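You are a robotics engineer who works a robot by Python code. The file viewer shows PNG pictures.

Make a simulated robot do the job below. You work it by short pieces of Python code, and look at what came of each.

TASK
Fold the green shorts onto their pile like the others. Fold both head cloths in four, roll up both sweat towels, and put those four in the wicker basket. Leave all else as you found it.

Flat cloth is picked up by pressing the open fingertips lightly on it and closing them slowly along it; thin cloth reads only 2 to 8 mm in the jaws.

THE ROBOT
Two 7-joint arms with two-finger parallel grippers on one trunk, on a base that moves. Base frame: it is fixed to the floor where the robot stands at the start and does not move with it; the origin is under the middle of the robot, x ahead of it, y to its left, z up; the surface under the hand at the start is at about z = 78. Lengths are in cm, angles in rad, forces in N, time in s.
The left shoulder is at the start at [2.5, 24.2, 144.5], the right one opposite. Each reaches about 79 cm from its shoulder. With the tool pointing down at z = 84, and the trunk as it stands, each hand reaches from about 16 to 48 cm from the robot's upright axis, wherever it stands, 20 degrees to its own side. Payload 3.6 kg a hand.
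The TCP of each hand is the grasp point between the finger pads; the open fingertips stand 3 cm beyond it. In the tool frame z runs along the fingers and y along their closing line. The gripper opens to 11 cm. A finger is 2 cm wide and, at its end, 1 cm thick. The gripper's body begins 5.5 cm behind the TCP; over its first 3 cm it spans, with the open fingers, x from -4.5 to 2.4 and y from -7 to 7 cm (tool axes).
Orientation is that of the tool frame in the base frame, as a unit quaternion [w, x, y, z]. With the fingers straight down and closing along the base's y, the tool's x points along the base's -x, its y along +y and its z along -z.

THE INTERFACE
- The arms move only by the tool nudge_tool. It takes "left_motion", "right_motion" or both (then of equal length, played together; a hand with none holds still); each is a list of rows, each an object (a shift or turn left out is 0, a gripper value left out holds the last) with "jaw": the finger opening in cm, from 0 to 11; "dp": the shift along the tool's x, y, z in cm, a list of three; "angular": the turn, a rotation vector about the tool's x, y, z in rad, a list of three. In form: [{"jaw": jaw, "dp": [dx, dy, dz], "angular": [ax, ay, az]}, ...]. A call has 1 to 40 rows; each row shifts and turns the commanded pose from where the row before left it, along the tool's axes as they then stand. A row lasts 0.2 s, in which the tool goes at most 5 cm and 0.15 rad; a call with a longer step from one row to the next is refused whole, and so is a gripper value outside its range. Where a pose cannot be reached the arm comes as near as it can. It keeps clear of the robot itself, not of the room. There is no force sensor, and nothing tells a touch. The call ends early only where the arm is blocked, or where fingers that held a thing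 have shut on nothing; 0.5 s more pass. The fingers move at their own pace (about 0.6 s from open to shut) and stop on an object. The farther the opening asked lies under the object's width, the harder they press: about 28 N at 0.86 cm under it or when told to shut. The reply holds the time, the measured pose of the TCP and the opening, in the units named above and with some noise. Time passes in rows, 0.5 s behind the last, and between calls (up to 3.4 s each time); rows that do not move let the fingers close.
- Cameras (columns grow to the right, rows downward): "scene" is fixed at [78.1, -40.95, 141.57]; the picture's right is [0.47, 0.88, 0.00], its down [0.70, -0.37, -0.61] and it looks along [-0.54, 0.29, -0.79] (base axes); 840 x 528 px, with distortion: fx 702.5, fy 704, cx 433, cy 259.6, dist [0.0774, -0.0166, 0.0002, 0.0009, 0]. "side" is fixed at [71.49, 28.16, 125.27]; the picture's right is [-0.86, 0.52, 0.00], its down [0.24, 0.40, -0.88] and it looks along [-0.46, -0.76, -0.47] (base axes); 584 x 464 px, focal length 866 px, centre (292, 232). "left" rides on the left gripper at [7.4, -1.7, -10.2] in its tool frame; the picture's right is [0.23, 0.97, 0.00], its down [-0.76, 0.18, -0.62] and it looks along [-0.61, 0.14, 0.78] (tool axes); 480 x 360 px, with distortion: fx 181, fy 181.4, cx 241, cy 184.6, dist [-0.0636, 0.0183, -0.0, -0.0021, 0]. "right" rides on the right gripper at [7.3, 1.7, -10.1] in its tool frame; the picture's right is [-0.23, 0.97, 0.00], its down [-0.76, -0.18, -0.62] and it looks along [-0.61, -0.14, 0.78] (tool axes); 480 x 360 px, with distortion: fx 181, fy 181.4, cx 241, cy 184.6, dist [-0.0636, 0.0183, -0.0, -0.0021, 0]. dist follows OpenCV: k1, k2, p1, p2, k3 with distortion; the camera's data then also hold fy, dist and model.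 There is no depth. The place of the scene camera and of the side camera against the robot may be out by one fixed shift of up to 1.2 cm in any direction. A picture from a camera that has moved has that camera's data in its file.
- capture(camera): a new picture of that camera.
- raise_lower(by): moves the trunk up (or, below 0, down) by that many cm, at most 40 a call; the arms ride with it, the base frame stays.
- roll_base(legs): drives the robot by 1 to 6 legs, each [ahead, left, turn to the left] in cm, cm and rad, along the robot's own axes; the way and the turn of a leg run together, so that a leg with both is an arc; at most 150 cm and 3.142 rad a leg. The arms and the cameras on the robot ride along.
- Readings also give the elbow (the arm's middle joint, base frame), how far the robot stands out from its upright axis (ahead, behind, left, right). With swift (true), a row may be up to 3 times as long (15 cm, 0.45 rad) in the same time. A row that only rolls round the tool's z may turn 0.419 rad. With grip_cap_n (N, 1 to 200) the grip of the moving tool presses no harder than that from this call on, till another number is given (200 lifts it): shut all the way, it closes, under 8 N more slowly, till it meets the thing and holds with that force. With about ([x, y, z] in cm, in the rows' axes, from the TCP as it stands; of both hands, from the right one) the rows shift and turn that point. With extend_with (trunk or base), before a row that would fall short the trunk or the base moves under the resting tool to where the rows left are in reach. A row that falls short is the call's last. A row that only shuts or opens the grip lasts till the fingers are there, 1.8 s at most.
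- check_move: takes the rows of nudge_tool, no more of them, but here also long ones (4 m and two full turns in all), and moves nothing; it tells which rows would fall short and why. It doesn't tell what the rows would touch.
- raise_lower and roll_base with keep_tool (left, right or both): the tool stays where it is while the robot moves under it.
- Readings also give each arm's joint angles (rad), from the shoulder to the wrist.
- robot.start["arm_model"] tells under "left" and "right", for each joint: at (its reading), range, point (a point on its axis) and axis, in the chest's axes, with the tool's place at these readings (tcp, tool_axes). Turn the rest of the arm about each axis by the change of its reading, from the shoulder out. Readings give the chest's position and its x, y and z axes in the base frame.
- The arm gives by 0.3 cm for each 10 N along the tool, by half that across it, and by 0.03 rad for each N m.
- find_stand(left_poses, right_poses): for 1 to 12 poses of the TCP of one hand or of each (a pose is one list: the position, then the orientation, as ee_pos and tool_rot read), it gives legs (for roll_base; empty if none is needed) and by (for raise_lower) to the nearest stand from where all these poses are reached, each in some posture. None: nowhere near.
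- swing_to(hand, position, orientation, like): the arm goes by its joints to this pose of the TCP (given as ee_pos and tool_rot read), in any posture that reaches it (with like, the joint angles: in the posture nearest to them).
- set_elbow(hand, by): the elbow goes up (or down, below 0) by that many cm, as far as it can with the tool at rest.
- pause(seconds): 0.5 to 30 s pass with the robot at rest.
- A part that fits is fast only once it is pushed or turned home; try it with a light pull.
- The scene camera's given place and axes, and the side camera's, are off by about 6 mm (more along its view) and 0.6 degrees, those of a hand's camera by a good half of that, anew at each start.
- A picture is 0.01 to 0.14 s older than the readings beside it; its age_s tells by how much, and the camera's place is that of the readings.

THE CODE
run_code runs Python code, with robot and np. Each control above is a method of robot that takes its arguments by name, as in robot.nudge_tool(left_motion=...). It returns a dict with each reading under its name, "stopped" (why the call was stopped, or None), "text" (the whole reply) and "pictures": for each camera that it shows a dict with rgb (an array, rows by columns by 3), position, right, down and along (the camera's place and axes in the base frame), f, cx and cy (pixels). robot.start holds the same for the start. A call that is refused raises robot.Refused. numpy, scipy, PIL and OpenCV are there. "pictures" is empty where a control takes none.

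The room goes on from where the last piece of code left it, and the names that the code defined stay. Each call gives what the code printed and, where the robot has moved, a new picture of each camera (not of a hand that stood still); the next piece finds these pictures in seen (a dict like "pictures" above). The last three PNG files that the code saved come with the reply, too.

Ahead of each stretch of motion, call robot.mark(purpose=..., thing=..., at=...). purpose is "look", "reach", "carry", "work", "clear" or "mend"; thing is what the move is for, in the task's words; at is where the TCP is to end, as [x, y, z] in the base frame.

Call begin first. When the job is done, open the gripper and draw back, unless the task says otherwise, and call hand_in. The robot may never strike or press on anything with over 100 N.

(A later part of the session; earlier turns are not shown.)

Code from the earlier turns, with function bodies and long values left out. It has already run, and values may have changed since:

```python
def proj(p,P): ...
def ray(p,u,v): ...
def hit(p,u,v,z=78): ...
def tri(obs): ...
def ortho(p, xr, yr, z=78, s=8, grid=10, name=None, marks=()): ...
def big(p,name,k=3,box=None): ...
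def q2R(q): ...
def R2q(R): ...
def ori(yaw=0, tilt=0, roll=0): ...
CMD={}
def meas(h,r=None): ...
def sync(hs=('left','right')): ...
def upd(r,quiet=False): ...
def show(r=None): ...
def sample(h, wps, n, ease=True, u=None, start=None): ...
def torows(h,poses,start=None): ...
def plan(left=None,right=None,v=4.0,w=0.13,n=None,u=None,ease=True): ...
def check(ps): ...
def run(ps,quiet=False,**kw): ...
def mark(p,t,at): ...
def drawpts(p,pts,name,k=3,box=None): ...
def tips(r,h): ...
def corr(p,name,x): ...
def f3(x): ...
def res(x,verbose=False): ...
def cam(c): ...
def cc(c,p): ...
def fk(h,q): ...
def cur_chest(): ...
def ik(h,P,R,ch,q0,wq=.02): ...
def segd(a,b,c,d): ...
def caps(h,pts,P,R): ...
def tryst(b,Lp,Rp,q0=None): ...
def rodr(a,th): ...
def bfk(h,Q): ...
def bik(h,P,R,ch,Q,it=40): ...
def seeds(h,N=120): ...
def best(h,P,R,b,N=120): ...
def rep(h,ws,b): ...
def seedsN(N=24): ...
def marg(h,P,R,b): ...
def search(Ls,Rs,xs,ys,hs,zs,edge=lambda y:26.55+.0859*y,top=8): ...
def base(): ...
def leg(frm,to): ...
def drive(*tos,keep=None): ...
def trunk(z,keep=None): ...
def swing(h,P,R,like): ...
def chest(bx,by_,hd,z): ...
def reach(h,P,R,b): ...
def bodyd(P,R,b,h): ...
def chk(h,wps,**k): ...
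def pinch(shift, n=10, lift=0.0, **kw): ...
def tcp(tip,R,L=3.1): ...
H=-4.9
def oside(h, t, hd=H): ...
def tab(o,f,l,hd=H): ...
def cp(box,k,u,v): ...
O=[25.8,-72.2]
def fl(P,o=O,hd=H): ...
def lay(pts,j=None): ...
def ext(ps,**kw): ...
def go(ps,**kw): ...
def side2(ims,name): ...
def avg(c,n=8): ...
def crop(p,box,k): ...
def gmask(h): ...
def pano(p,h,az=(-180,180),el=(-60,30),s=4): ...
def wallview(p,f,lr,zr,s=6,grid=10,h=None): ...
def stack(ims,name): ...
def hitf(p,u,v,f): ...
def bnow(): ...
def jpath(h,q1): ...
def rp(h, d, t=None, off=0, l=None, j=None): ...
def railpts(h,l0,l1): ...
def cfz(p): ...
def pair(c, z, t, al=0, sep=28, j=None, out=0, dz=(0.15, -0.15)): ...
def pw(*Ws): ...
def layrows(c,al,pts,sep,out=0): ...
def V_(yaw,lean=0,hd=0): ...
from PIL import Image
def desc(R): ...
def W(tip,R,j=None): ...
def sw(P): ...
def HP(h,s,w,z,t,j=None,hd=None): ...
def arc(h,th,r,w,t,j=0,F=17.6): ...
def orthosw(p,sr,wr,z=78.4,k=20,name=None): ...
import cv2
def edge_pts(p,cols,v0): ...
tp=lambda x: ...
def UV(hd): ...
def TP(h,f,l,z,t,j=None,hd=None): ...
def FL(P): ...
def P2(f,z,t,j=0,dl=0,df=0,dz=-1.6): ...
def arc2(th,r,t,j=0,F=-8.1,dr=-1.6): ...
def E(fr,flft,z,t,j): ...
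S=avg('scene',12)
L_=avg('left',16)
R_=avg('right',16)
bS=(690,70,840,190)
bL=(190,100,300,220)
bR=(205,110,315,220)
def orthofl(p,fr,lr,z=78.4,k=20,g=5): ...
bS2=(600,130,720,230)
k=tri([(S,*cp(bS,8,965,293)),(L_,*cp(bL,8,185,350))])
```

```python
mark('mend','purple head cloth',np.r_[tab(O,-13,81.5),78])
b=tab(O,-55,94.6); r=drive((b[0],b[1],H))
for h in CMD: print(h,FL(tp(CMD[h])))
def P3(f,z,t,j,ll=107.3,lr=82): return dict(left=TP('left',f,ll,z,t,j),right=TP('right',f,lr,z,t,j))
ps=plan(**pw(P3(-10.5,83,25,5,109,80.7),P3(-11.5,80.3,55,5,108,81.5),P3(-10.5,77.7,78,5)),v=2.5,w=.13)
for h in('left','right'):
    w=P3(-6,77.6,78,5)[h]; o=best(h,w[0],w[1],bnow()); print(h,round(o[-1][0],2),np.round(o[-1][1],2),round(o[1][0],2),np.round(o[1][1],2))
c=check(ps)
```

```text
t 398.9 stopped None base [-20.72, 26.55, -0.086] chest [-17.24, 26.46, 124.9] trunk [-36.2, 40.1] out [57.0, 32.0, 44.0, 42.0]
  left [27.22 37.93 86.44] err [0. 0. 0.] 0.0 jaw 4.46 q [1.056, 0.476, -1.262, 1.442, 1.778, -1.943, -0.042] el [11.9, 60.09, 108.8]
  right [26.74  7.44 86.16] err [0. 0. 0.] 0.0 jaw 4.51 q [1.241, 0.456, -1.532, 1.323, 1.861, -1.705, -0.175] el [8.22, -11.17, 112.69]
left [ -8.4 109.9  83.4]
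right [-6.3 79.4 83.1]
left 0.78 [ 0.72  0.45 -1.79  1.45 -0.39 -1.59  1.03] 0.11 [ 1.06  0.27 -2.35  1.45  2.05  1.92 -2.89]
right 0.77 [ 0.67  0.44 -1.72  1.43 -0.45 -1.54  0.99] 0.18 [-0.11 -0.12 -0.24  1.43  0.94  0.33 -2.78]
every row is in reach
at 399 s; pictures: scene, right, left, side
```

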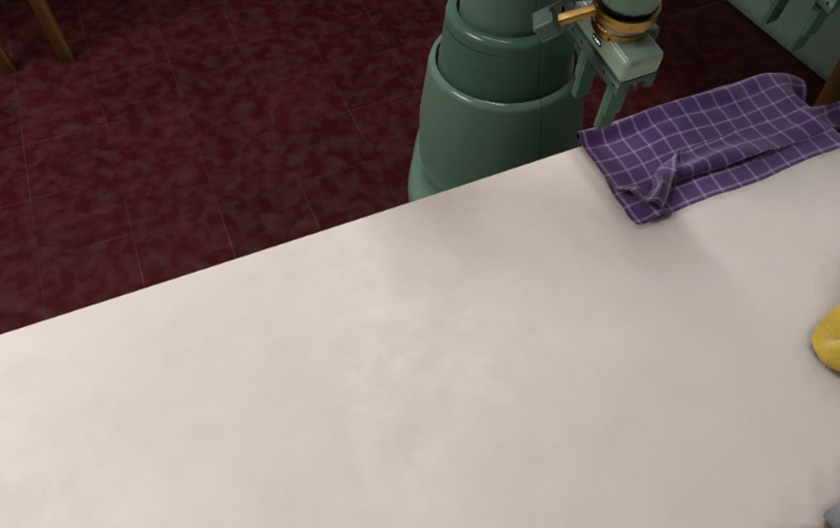

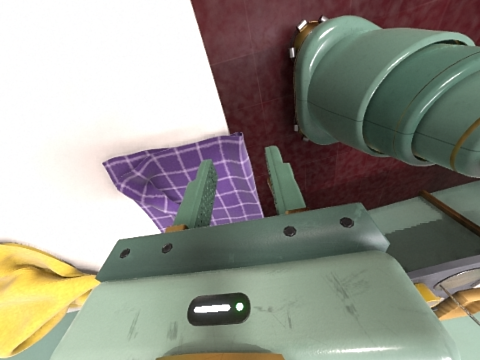

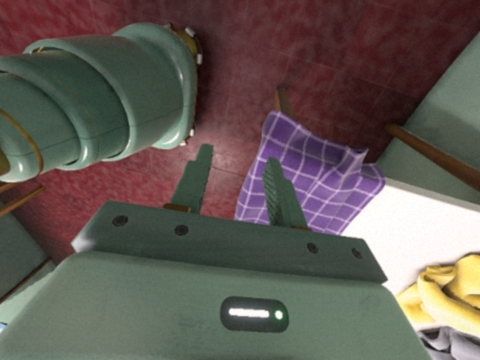

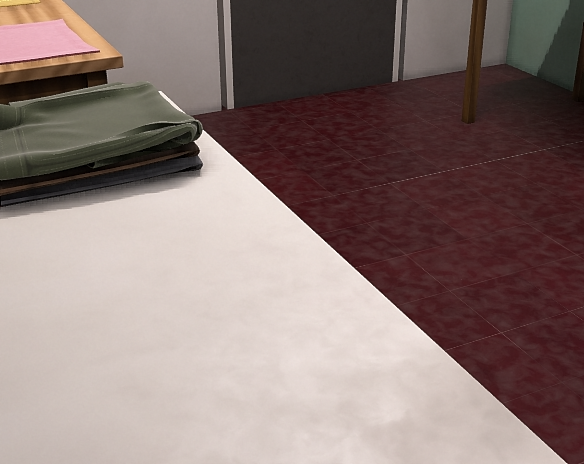

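```python
S=avg('scene',8); big(S,'s.png',4,(560,50,840,240))
run(ps)
L_=avg('left',8); R_=avg('right',8)
side2([crop(L_,(120,60,360,240),3.8),crop(R_,(120,60,360,240),3.8)],'h.png')
```

```text
t 402.5 stopped None base [-20.7, 26.55, -0.086] chest [-17.31, 26.46, 124.91] trunk [-36.2, 40.1] out [45.0, 32.0, 43.0, 43.0]
  left [21.45 35.78 78.57] err [-0.03 -0.08  0.08] 0.006 jaw 5.06 q [0.515, 0.489, -1.614, 1.543, -0.557, -1.567, 0.92] el [-0.7, 61.4, 98.28]
  right [19.28 10.67 78.21] err [-0.04  0.01  0.02] 0.003 jaw 4.91 q [0.674, 0.457, -1.852, 1.527, -0.351, -1.733, 1.087] el [-3.2, -10.3, 99.8]
at 403 s; pictures: scene, right, left, side, s.png, h.png
```

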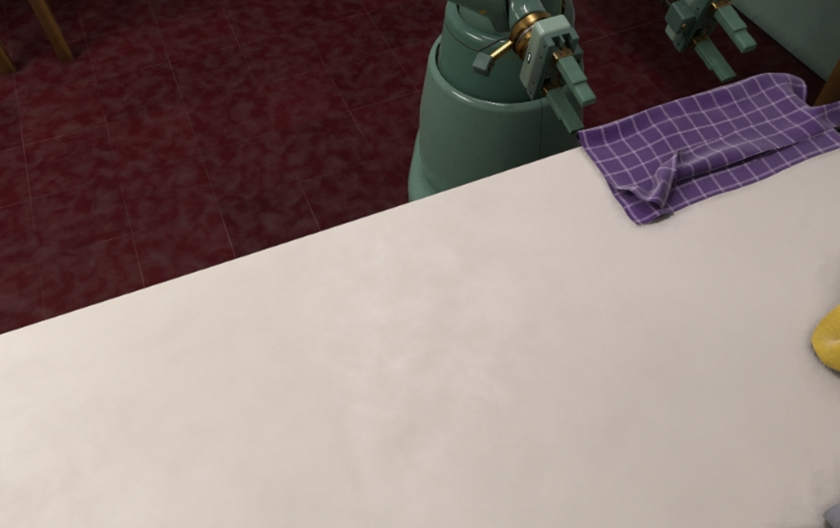

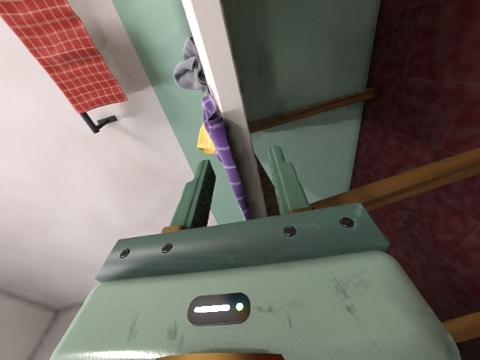

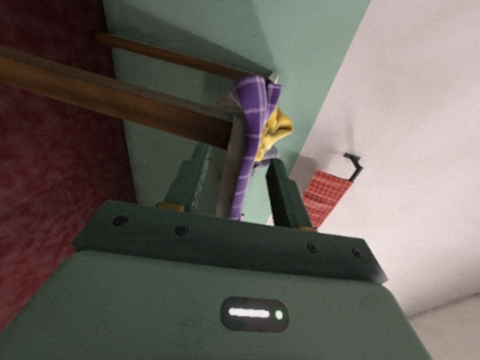

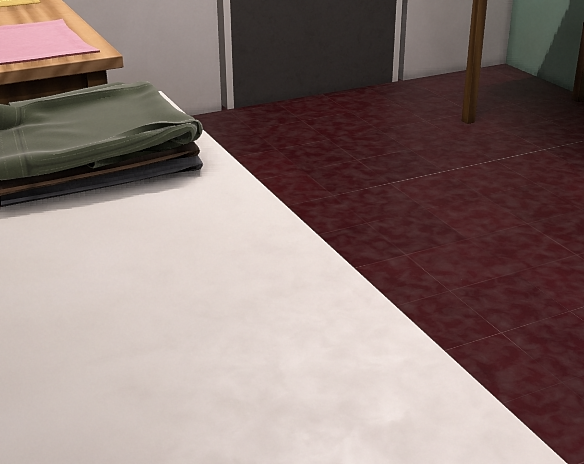

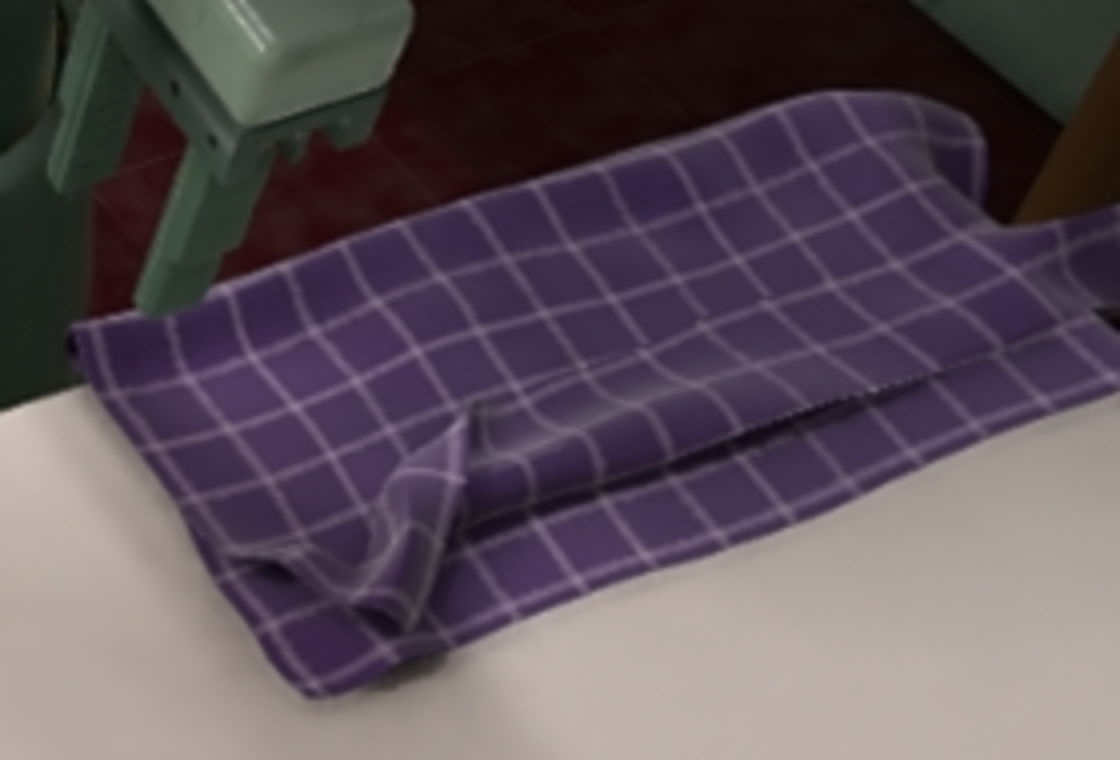

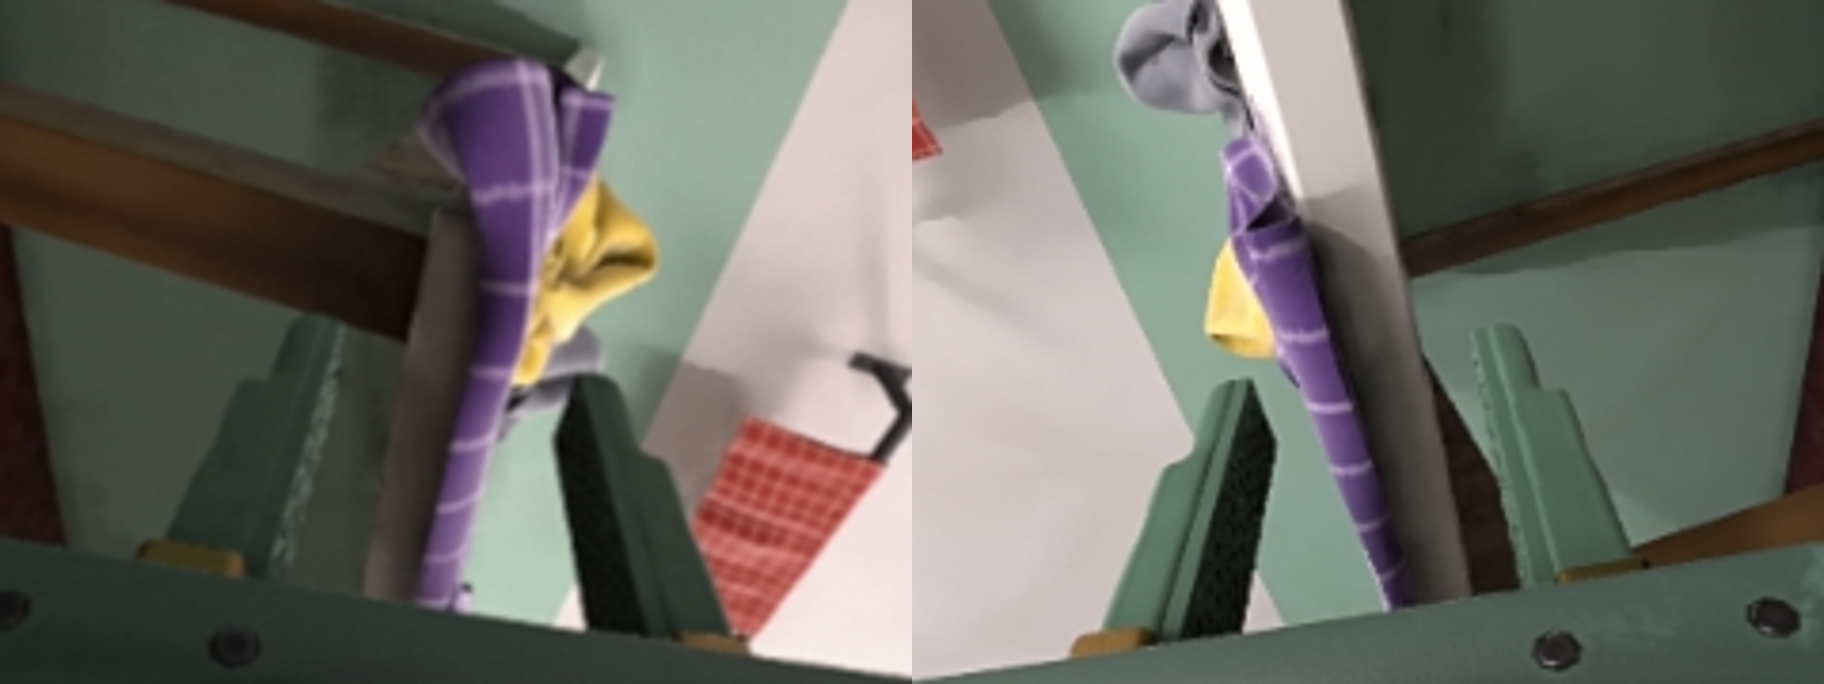

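```python
ps=plan(**pw(P3(-8,77.8,84,4.8),P3(-6.0,77.9,88,4.4)),v=1.2)
for a in [(-5.9,78.2,88,3.4),(-5.8,78.5,88,2.4),(-5.65,78.8,88,1.4),(-5.5,79.0,88,.5),(-5.5,79.0,88,0),(-5.5,79.0,88,0)]:
    e=P3(*a)
    for h in e: ps[h].append(e[h])
mark('mend','purple head cloth',ps['right'][-1][0]); go(ps)
L_=avg('left',6); R_=avg('right',6); S=avg('scene',4)
side2([crop(L_,(140,60,340,230),4.5),crop(R_,(140,60,340,230),4.5)],'h.png'); big(S,'s.png',4,(540,20,840,240))
```

```text
every row is in reach
t 405.6 stopped None base [-20.7, 26.55, -0.086] chest [-17.34, 26.49, 124.88] trunk [-36.2, 40.1] out [50.0, 32.0, 41.0, 40.0]
  left [26.39 35.45 79.34] err [-0.01  0.01  0.08] 0.002 jaw 1.14 q [0.567, 0.405, -1.595, 1.321, -0.702, -1.539, 1.054] el [0.89, 58.8, 98.1]
  right [24.02 10.29 78.95] err [-0.22  0.06 -0.01] 0.004 jaw 0.2 q [0.719, 0.372, -1.864, 1.304, -0.452, -1.719, 1.215] el [-1.5, -7.91, 99.8]
at 406 s; pictures: scene, right, left, side, h.png, s.png
```

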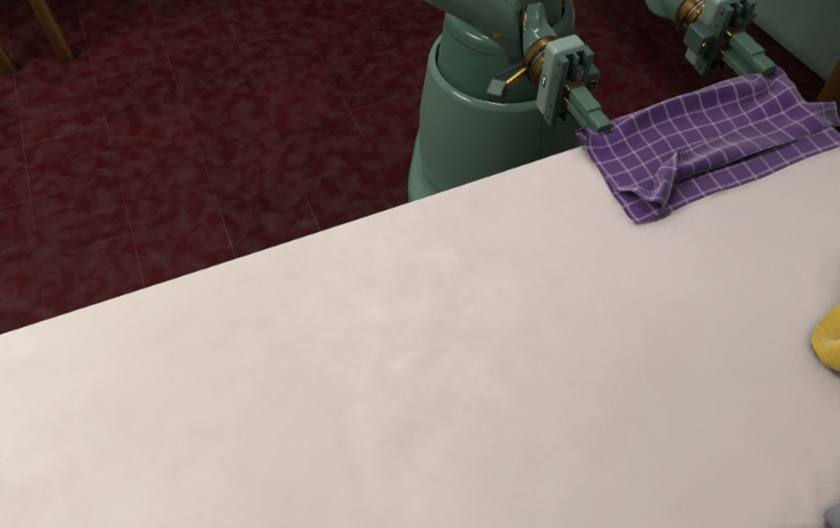

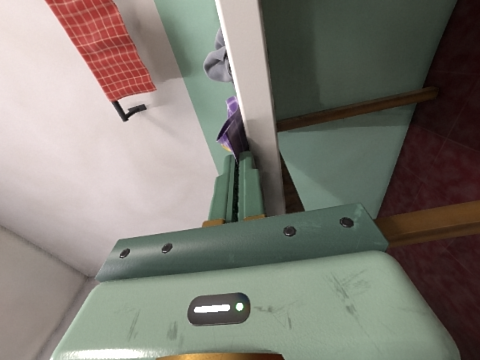

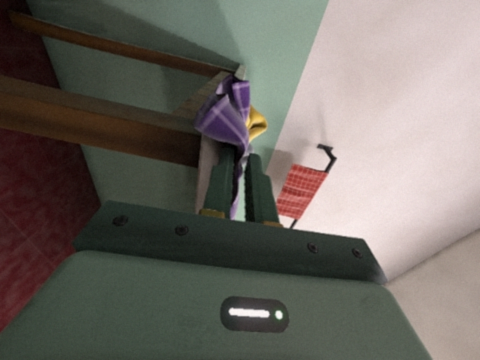

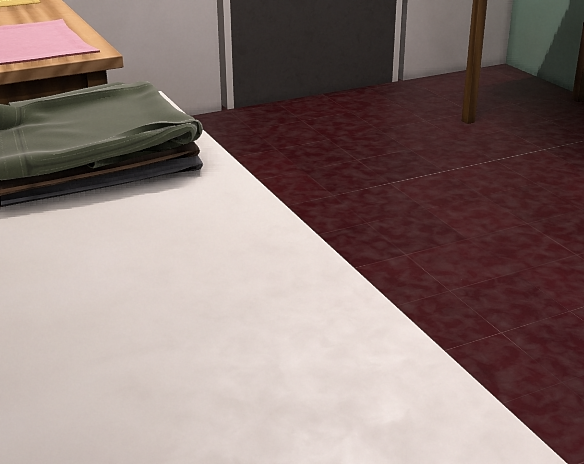

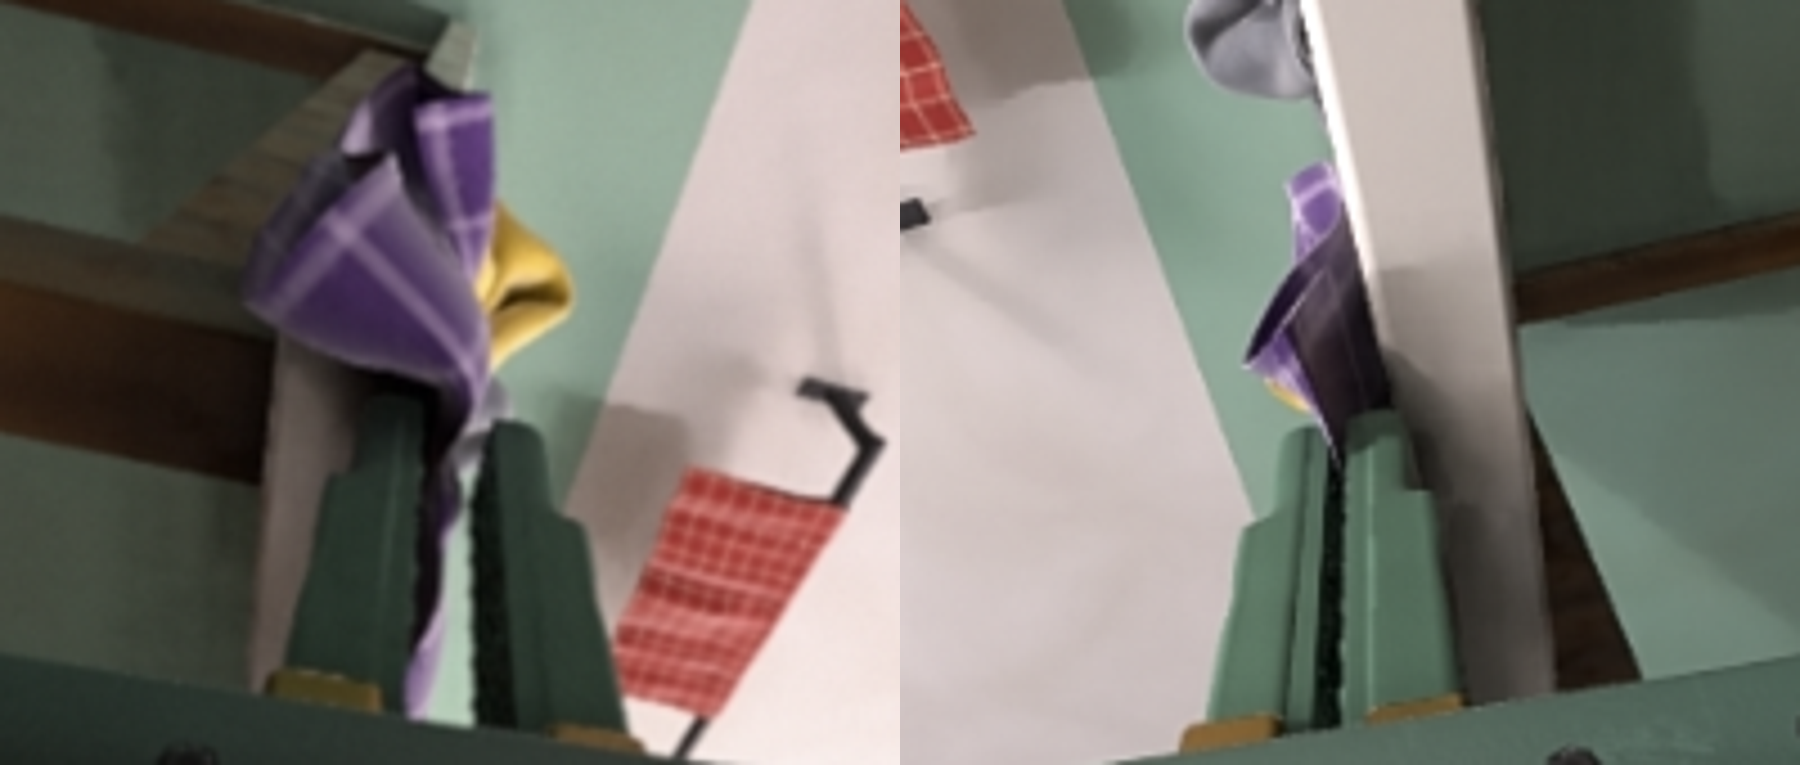

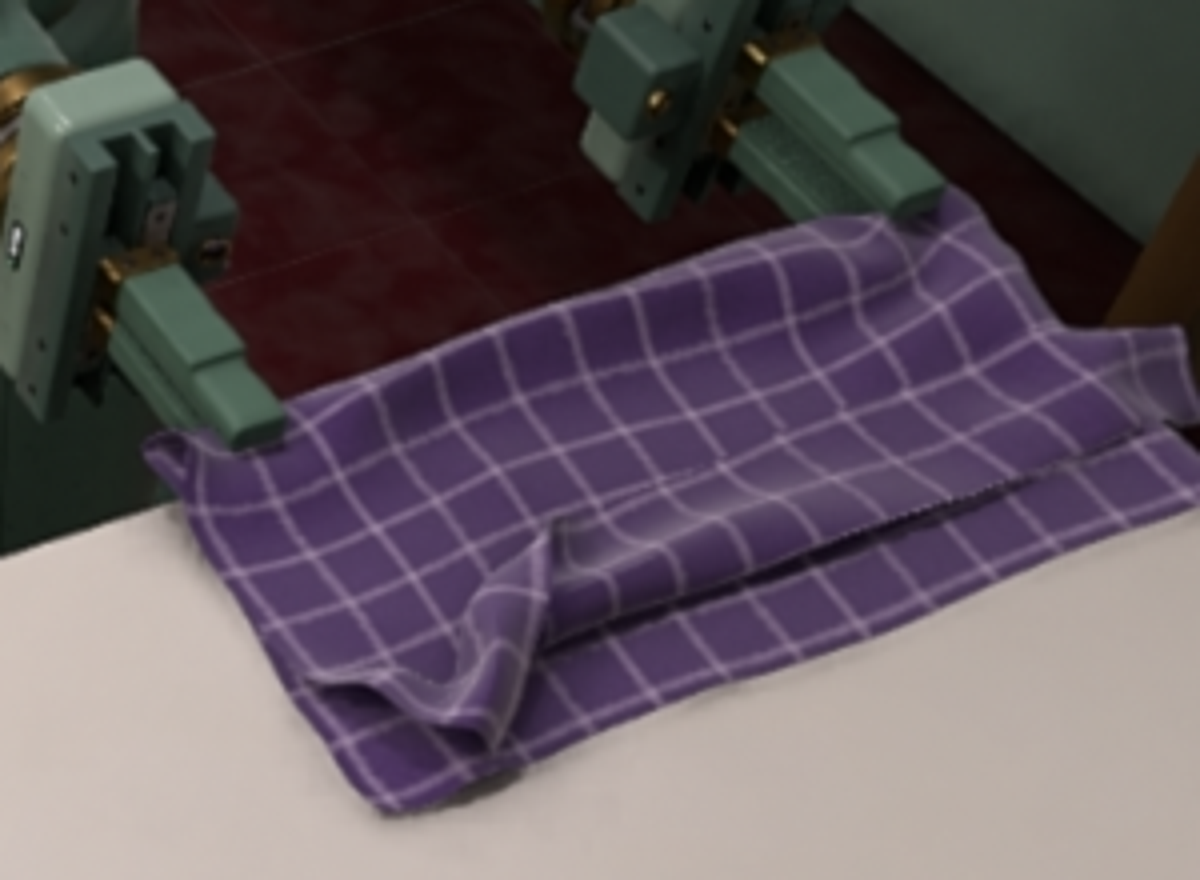

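```python
ps=plan(**pw(P3(-7.8,79.0,88,0)),v=1.0)
go(ps)
L_=avg('left',6); im1=crop(L_,(160,60,330,230),4.5)
pl=[TP('left',-7.8,107.3,78.8,88,1.8),TP('left',-7.6,107.1,78.4,88,3.4),TP('left',-6.8,106.9,78.2,88,3.8),TP('left',-6.0,106.8,78.2,88,3.8),TP('left',-5.9,106.8,78.4,88,2.6),TP('left',-5.8,106.8,78.7,88,1.4),TP('left',-5.7,106.8,78.9,88,.4),TP('left',-5.7,106.8,78.9,88,0),TP('left',-5.7,106.8,78.9,88,0)]
go({'left':pl})
L_=avg('left',6); S=avg('scene',4)
side2([im1,crop(L_,(160,60,330,230),4.5)],'h.png'); big(S,'s.png',4,(540,20,840,240))
```

```text
every row is in reach
t 406.8 stopped None base [-20.69, 26.55, -0.086] chest [-17.33, 26.47, 124.93] trunk [-36.2, 40.1] out [47.0, 32.0, 41.0, 41.0]
  left [24.08 35.61 79.38] err [-0.03 -0.03  0.12] 0.003 jaw 1.14 q [0.536, 0.426, -1.613, 1.375, -0.696, -1.6, 1.059] el [-0.01, 59.5, 97.89]
  right [21.92 10.46 78.99] err [-0.03  0.03  0.03] 0.006 jaw 0.2 q [0.677, 0.391, -1.852, 1.349, -0.471, -1.77, 1.211] el [-2.6, -8.38, 99.28]
every row is in reach
t 409.2 stopped None base [-20.7, 26.55, -0.086] chest [-17.32, 26.47, 124.93] trunk [-36.2, 40.1] out [49.0, 32.0, 40.0, 41.0]
  left [26.18 34.88 79.24] err [ 0.02 -0.08  0.08] 0.002 jaw 0.21 q [0.565, 0.387, -1.602, 1.307, -0.696, -1.55, 1.059] el [0.91, 58.3, 98.0]
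  right [21.95 10.47 78.98] err [0.   0.04 0.02] 0.004 jaw 0.2 q [0.679, 0.389, -1.852, 1.347, -0.471, -1.768, 1.211] el [-2.6, -8.38, 99.28]
at 409 s; pictures: scene, right, left, side, h.png, s.png
```

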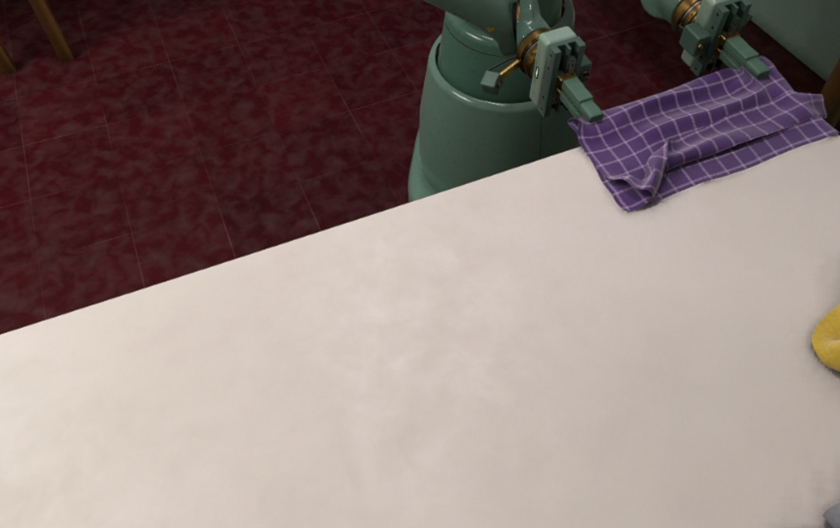

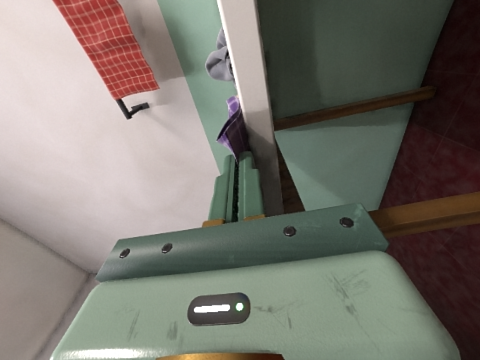

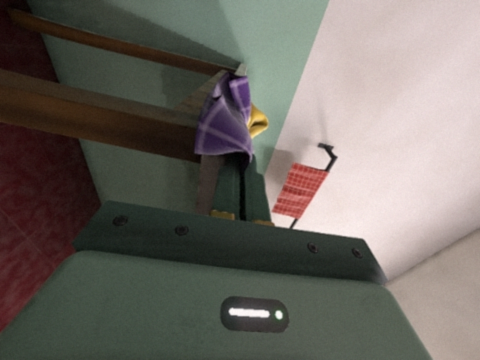

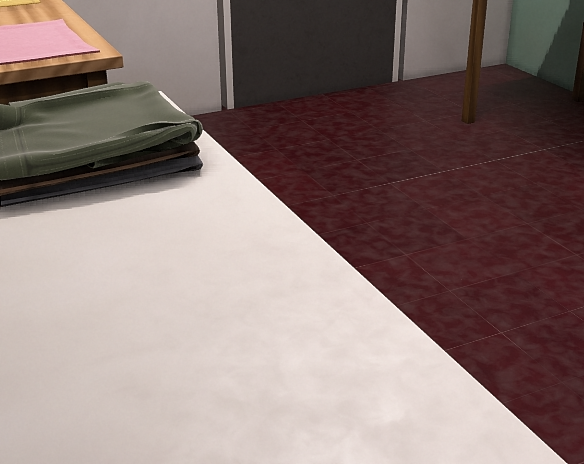

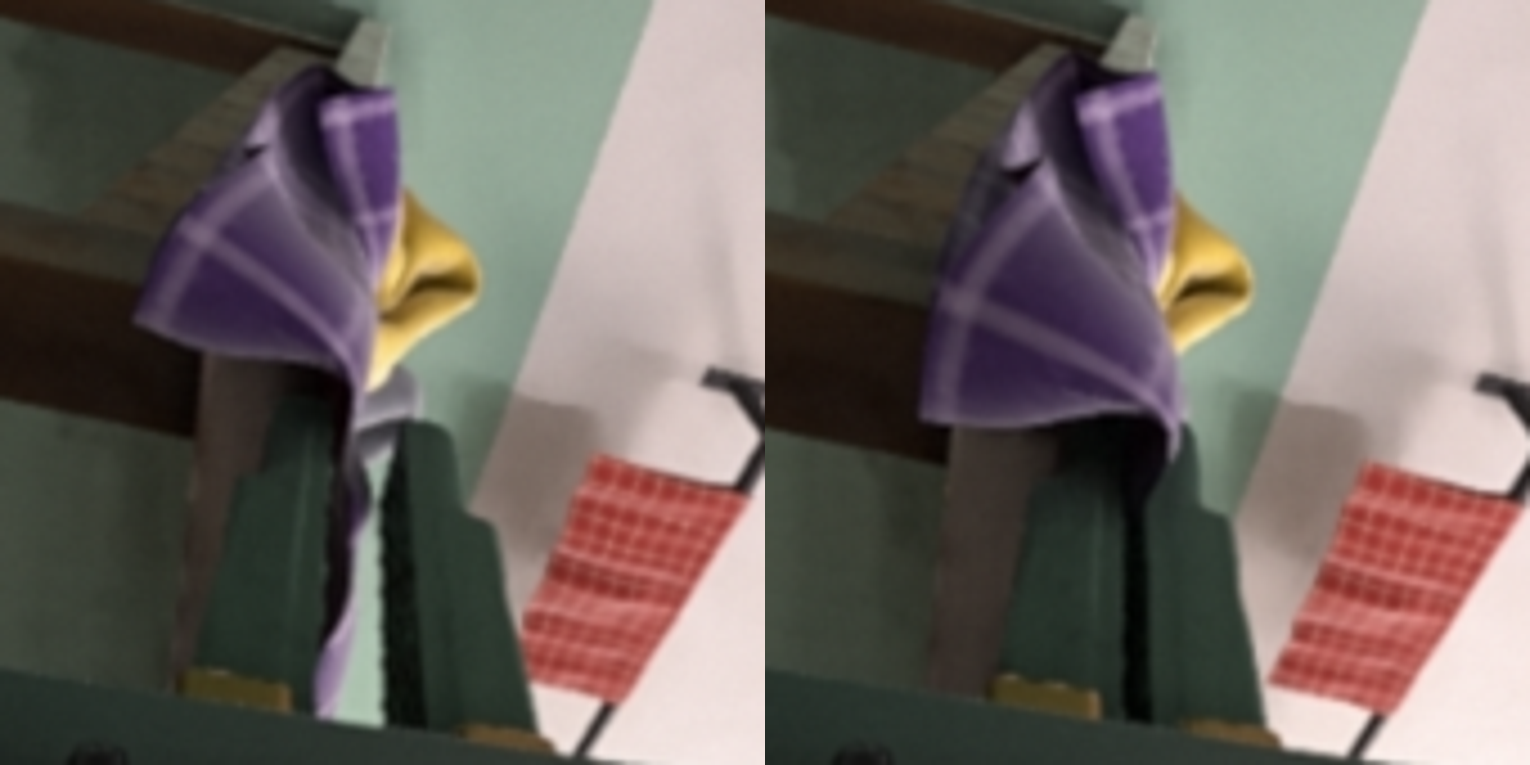

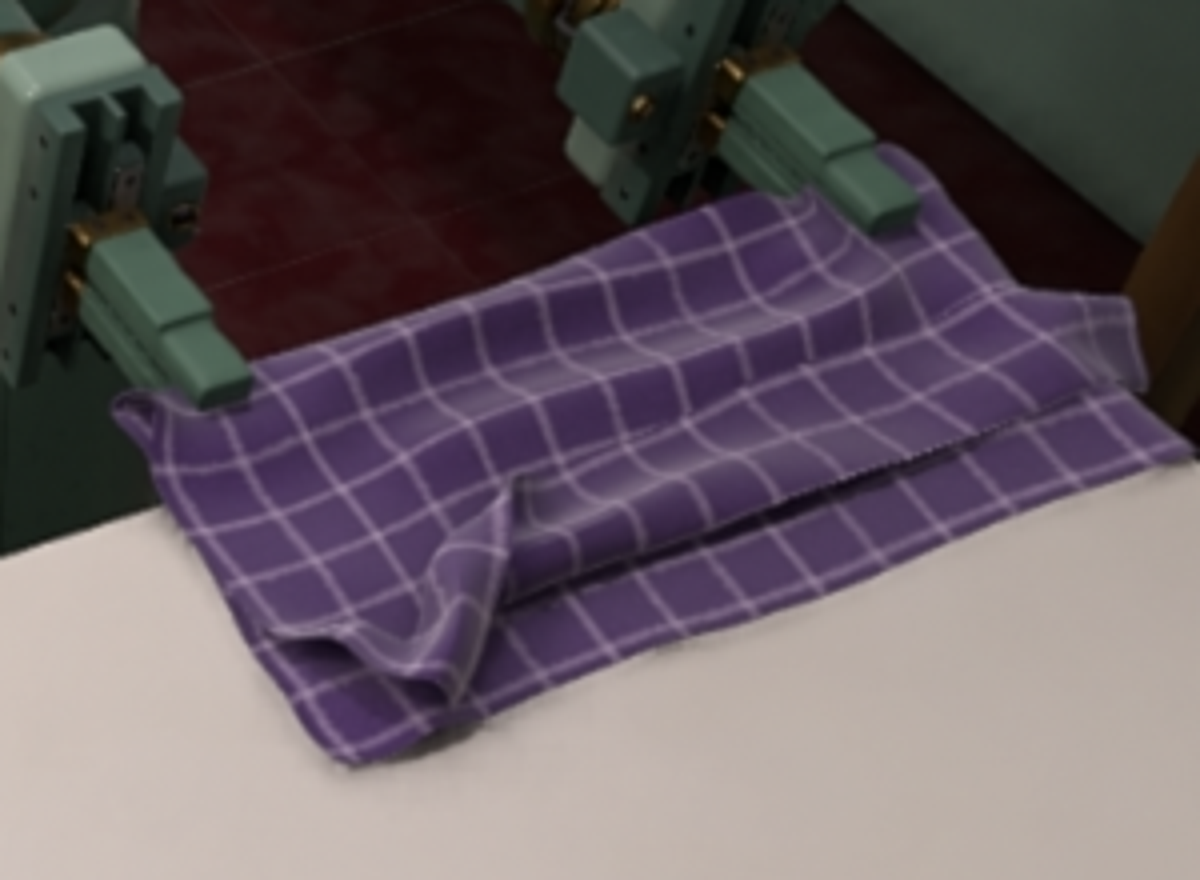

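```python
def P4(f,z,t,j=0,dl=0,off=2.1,ll=106.8,lr=82):
    a=np.radians(t)
    return dict(left=TP('left',f+off*np.sin(a),ll+dl,z-off*np.cos(a),t,j),right=TP('right',f,lr+dl,z,t,j))
ps=plan(**pw(P4(-7,83,78),P4(-2,91,58),P4(5,97.5,42),P4(8,98.5,40)),v=2.2)
mark('mend','purple head cloth',ps['right'][-1][0]); go(ps)
S=avg('scene',6); L_=avg('left',6); R_=avg('right',6)
big(S,'s.png',4,(560,0,840,240)); side2([crop(L_,(120,40,300,230),4.5),crop(R_,(190,40,370,230),4.5)],'h.png')
```

```text
every row is in reach
t 413.9 stopped None base [-20.69, 26.55, -0.086] chest [-17.31, 26.47, 124.98] trunk [-36.2, 40.1] out [65.0, 32.0, 42.0, 44.0]
  left [42.16 33.53 99.47] err [-0.09 -0.05  0.05] 0.008 jaw 0.2 q [1.183, 0.433, -1.211, 1.536, 0.986, -1.56, -0.063] el [14.09, 58.71, 112.0]
  right [ 38.62   8.99 100.77] err [-0.17  0.    0.05] 0.002 jaw 0.2 q [1.372, 0.511, -1.459, 1.621, 1.098, -1.492, 0.075] el [8.8, -12.81, 116.82]
at 414 s; pictures: scene, right, left, side, s.png, h.png
```

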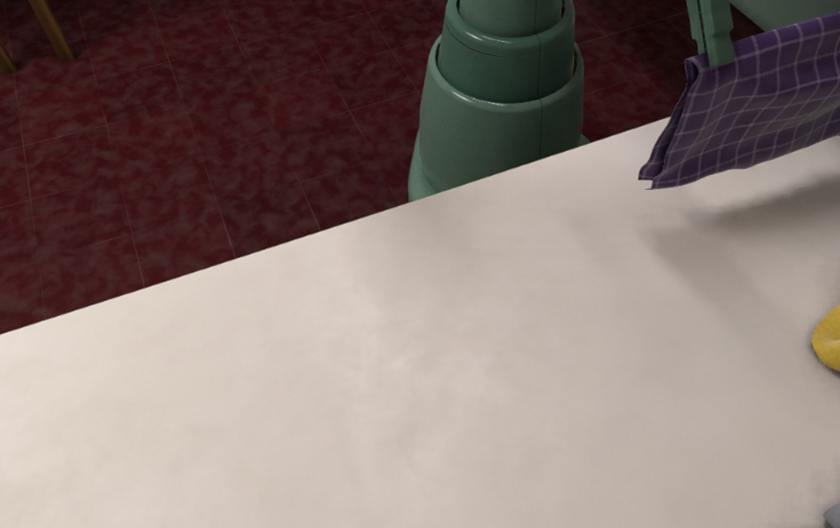

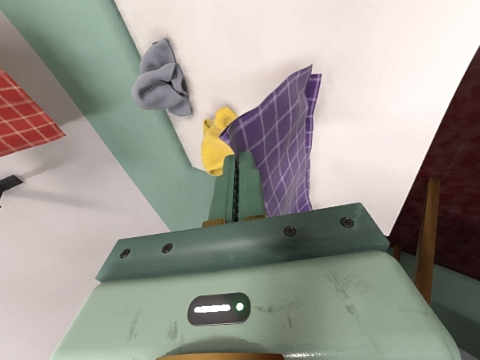

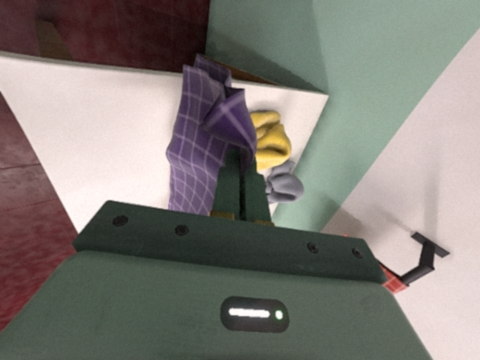

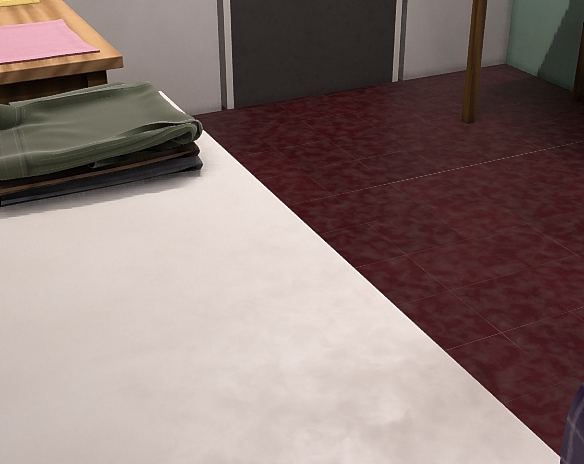

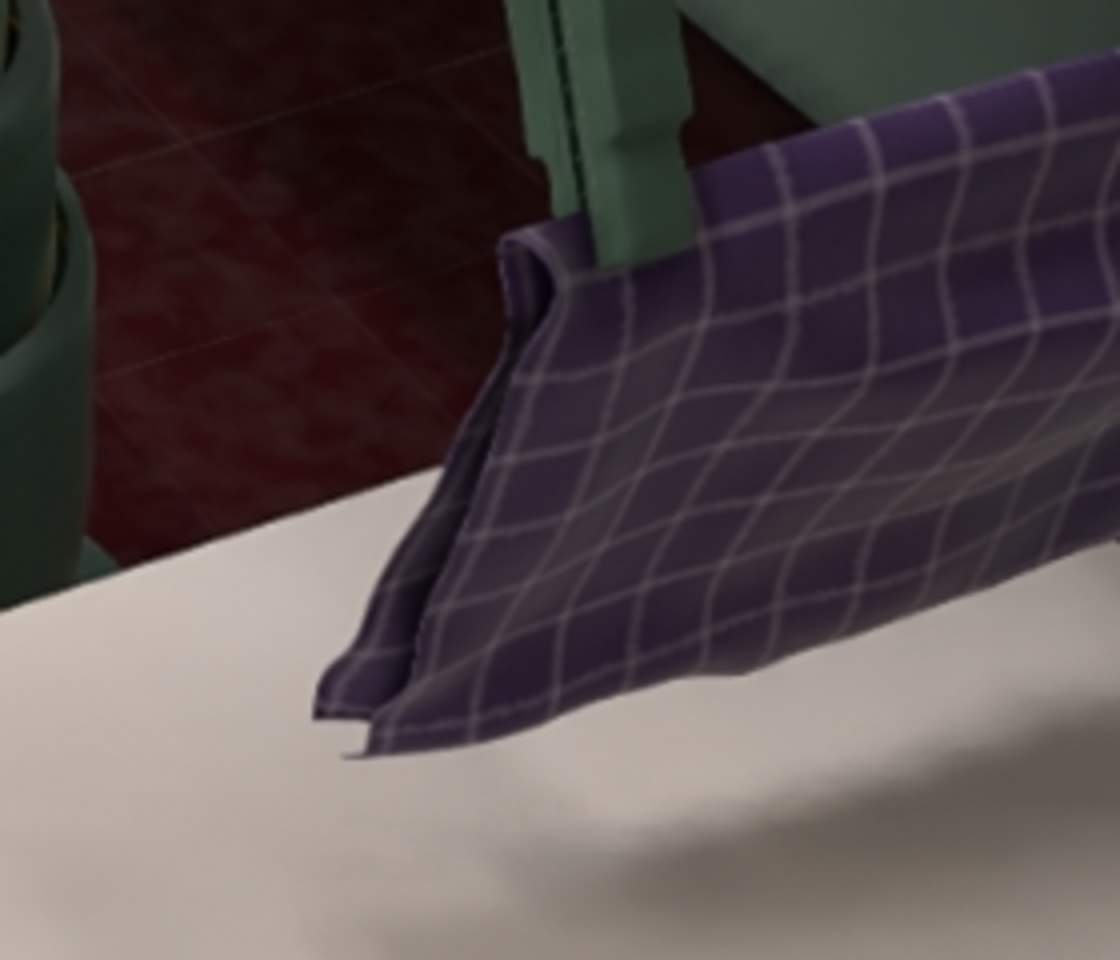

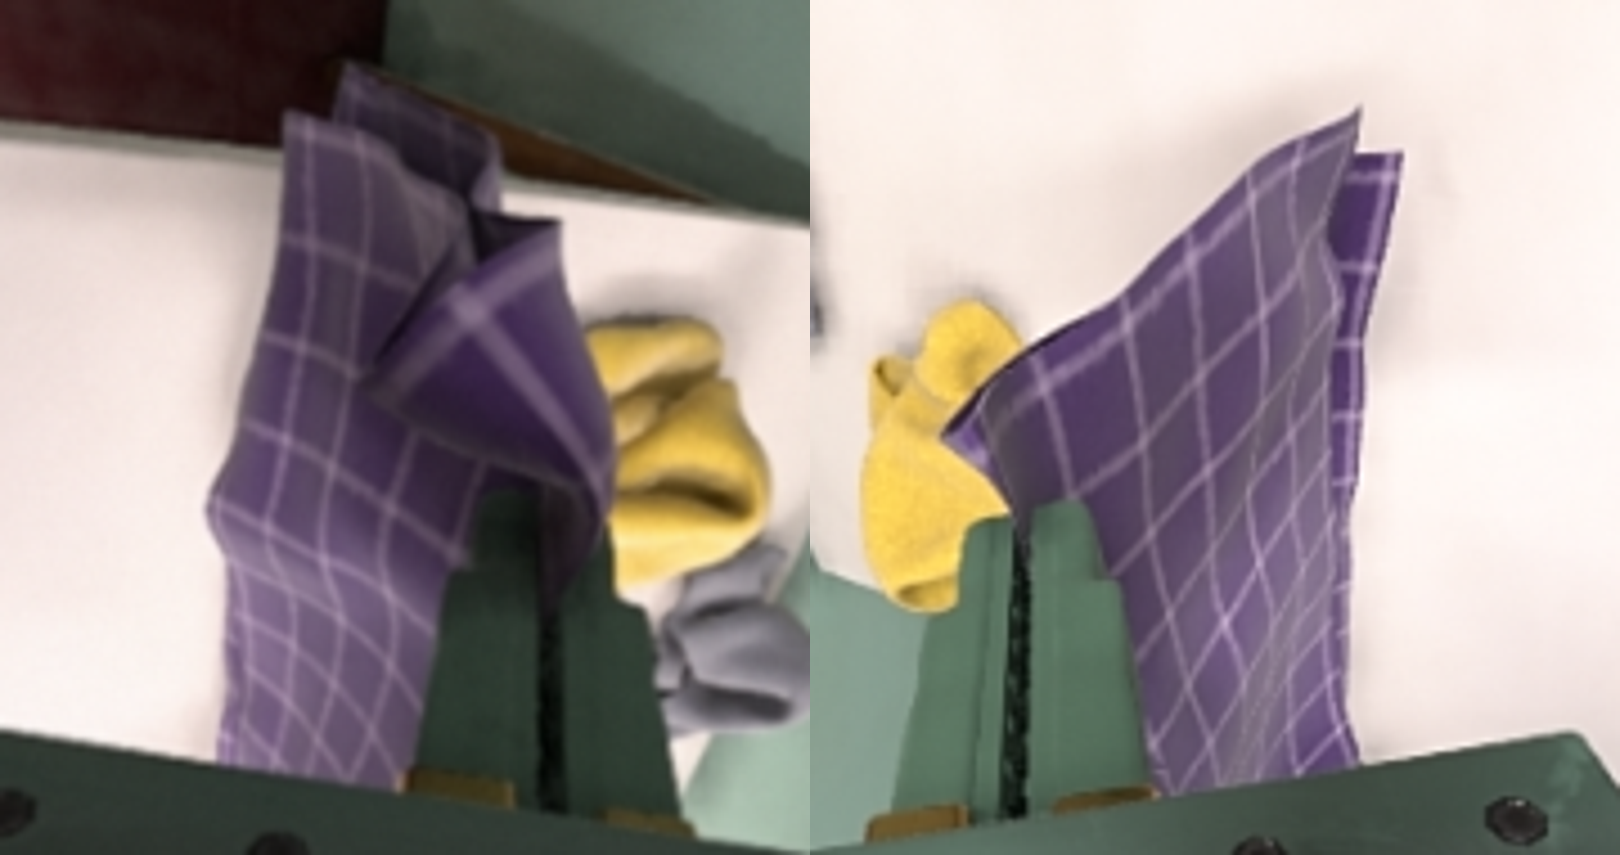

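```python
k=tri([(S,*cp((560,0,840,240),4,315,718)),(R_,*cp((190,40,370,230),4.5,1360-810,103))]); print(FL(k[0]),k[1])
k=tri([(S,*cp((560,0,840,240),4,365,755)),(R_,*cp((190,40,370,230),4.5,1403-810,152))]); print(FL(k[0]),k[1])
def P5(f,z,t,j,df,dz,dl=-.6): return dict(left=TP('left',f+df,106.8+dl,z+dz,t,j),right=TP('right',f,82+dl,z,t,j))
f0=-6.9
pts=[(19.5,96,46,1.5,-1.5),(18.5,92.9,48,1.5,-1.5),(14.5,91,48,1.6,-1.4),(9.5,87.8,48,1.7,-1.1),(5,84,48,1.8,-.7),(2,81.3,48,1.9,-.3),(0,79.9,48,1.9,0)]
ps=plan(**pw(*[P5(f0+s,z,t,0,df,dz) for s,z,t,df,dz in pts]),v=2.0)
mark('mend','purple head cloth',ps['right'][-1][0]); go(ps)
S=avg('scene',6); L_=avg('left',6); R_=avg('right',6)
big(S,'s.png',4,(540,20,840,240)); side2([crop(L_,(150,40,350,230),4.5),crop(R_,(130,40,330,230),4.5)],'h.png')
```

```text
[ 7.3 77.2 84.3] [np.float64(0.044258218471366566), np.float64(0.044258218471361514)]
[ 7.3 79.1 81.9] [np.float64(0.254351632979229), np.float64(0.25435163297922353)]
every row is in reach
t 418.5 stopped None base [-20.7, 26.55, -0.086] chest [-17.32, 26.47, 124.93] trunk [-36.2, 40.1] out [50.0, 32.0, 44.0, 46.0]
  left [27.44 34.19 82.2 ] err [-0.15 -0.05  0.08] 0.003 jaw 0.2 q [0.693, 0.525, -1.37, 1.763, 0.264, -1.433, 0.291] el [4.18, 62.12, 101.51]
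  right [23.46  9.71 81.82] err [-0.12  0.02 -0.  ] 0.003 jaw 0.2 q [0.864, 0.597, -1.641, 1.827, 0.307, -1.468, 0.522] el [-0.01, -14.5, 104.9]
at 418 s; pictures: scene, right, left, side, s.png, h.png
```

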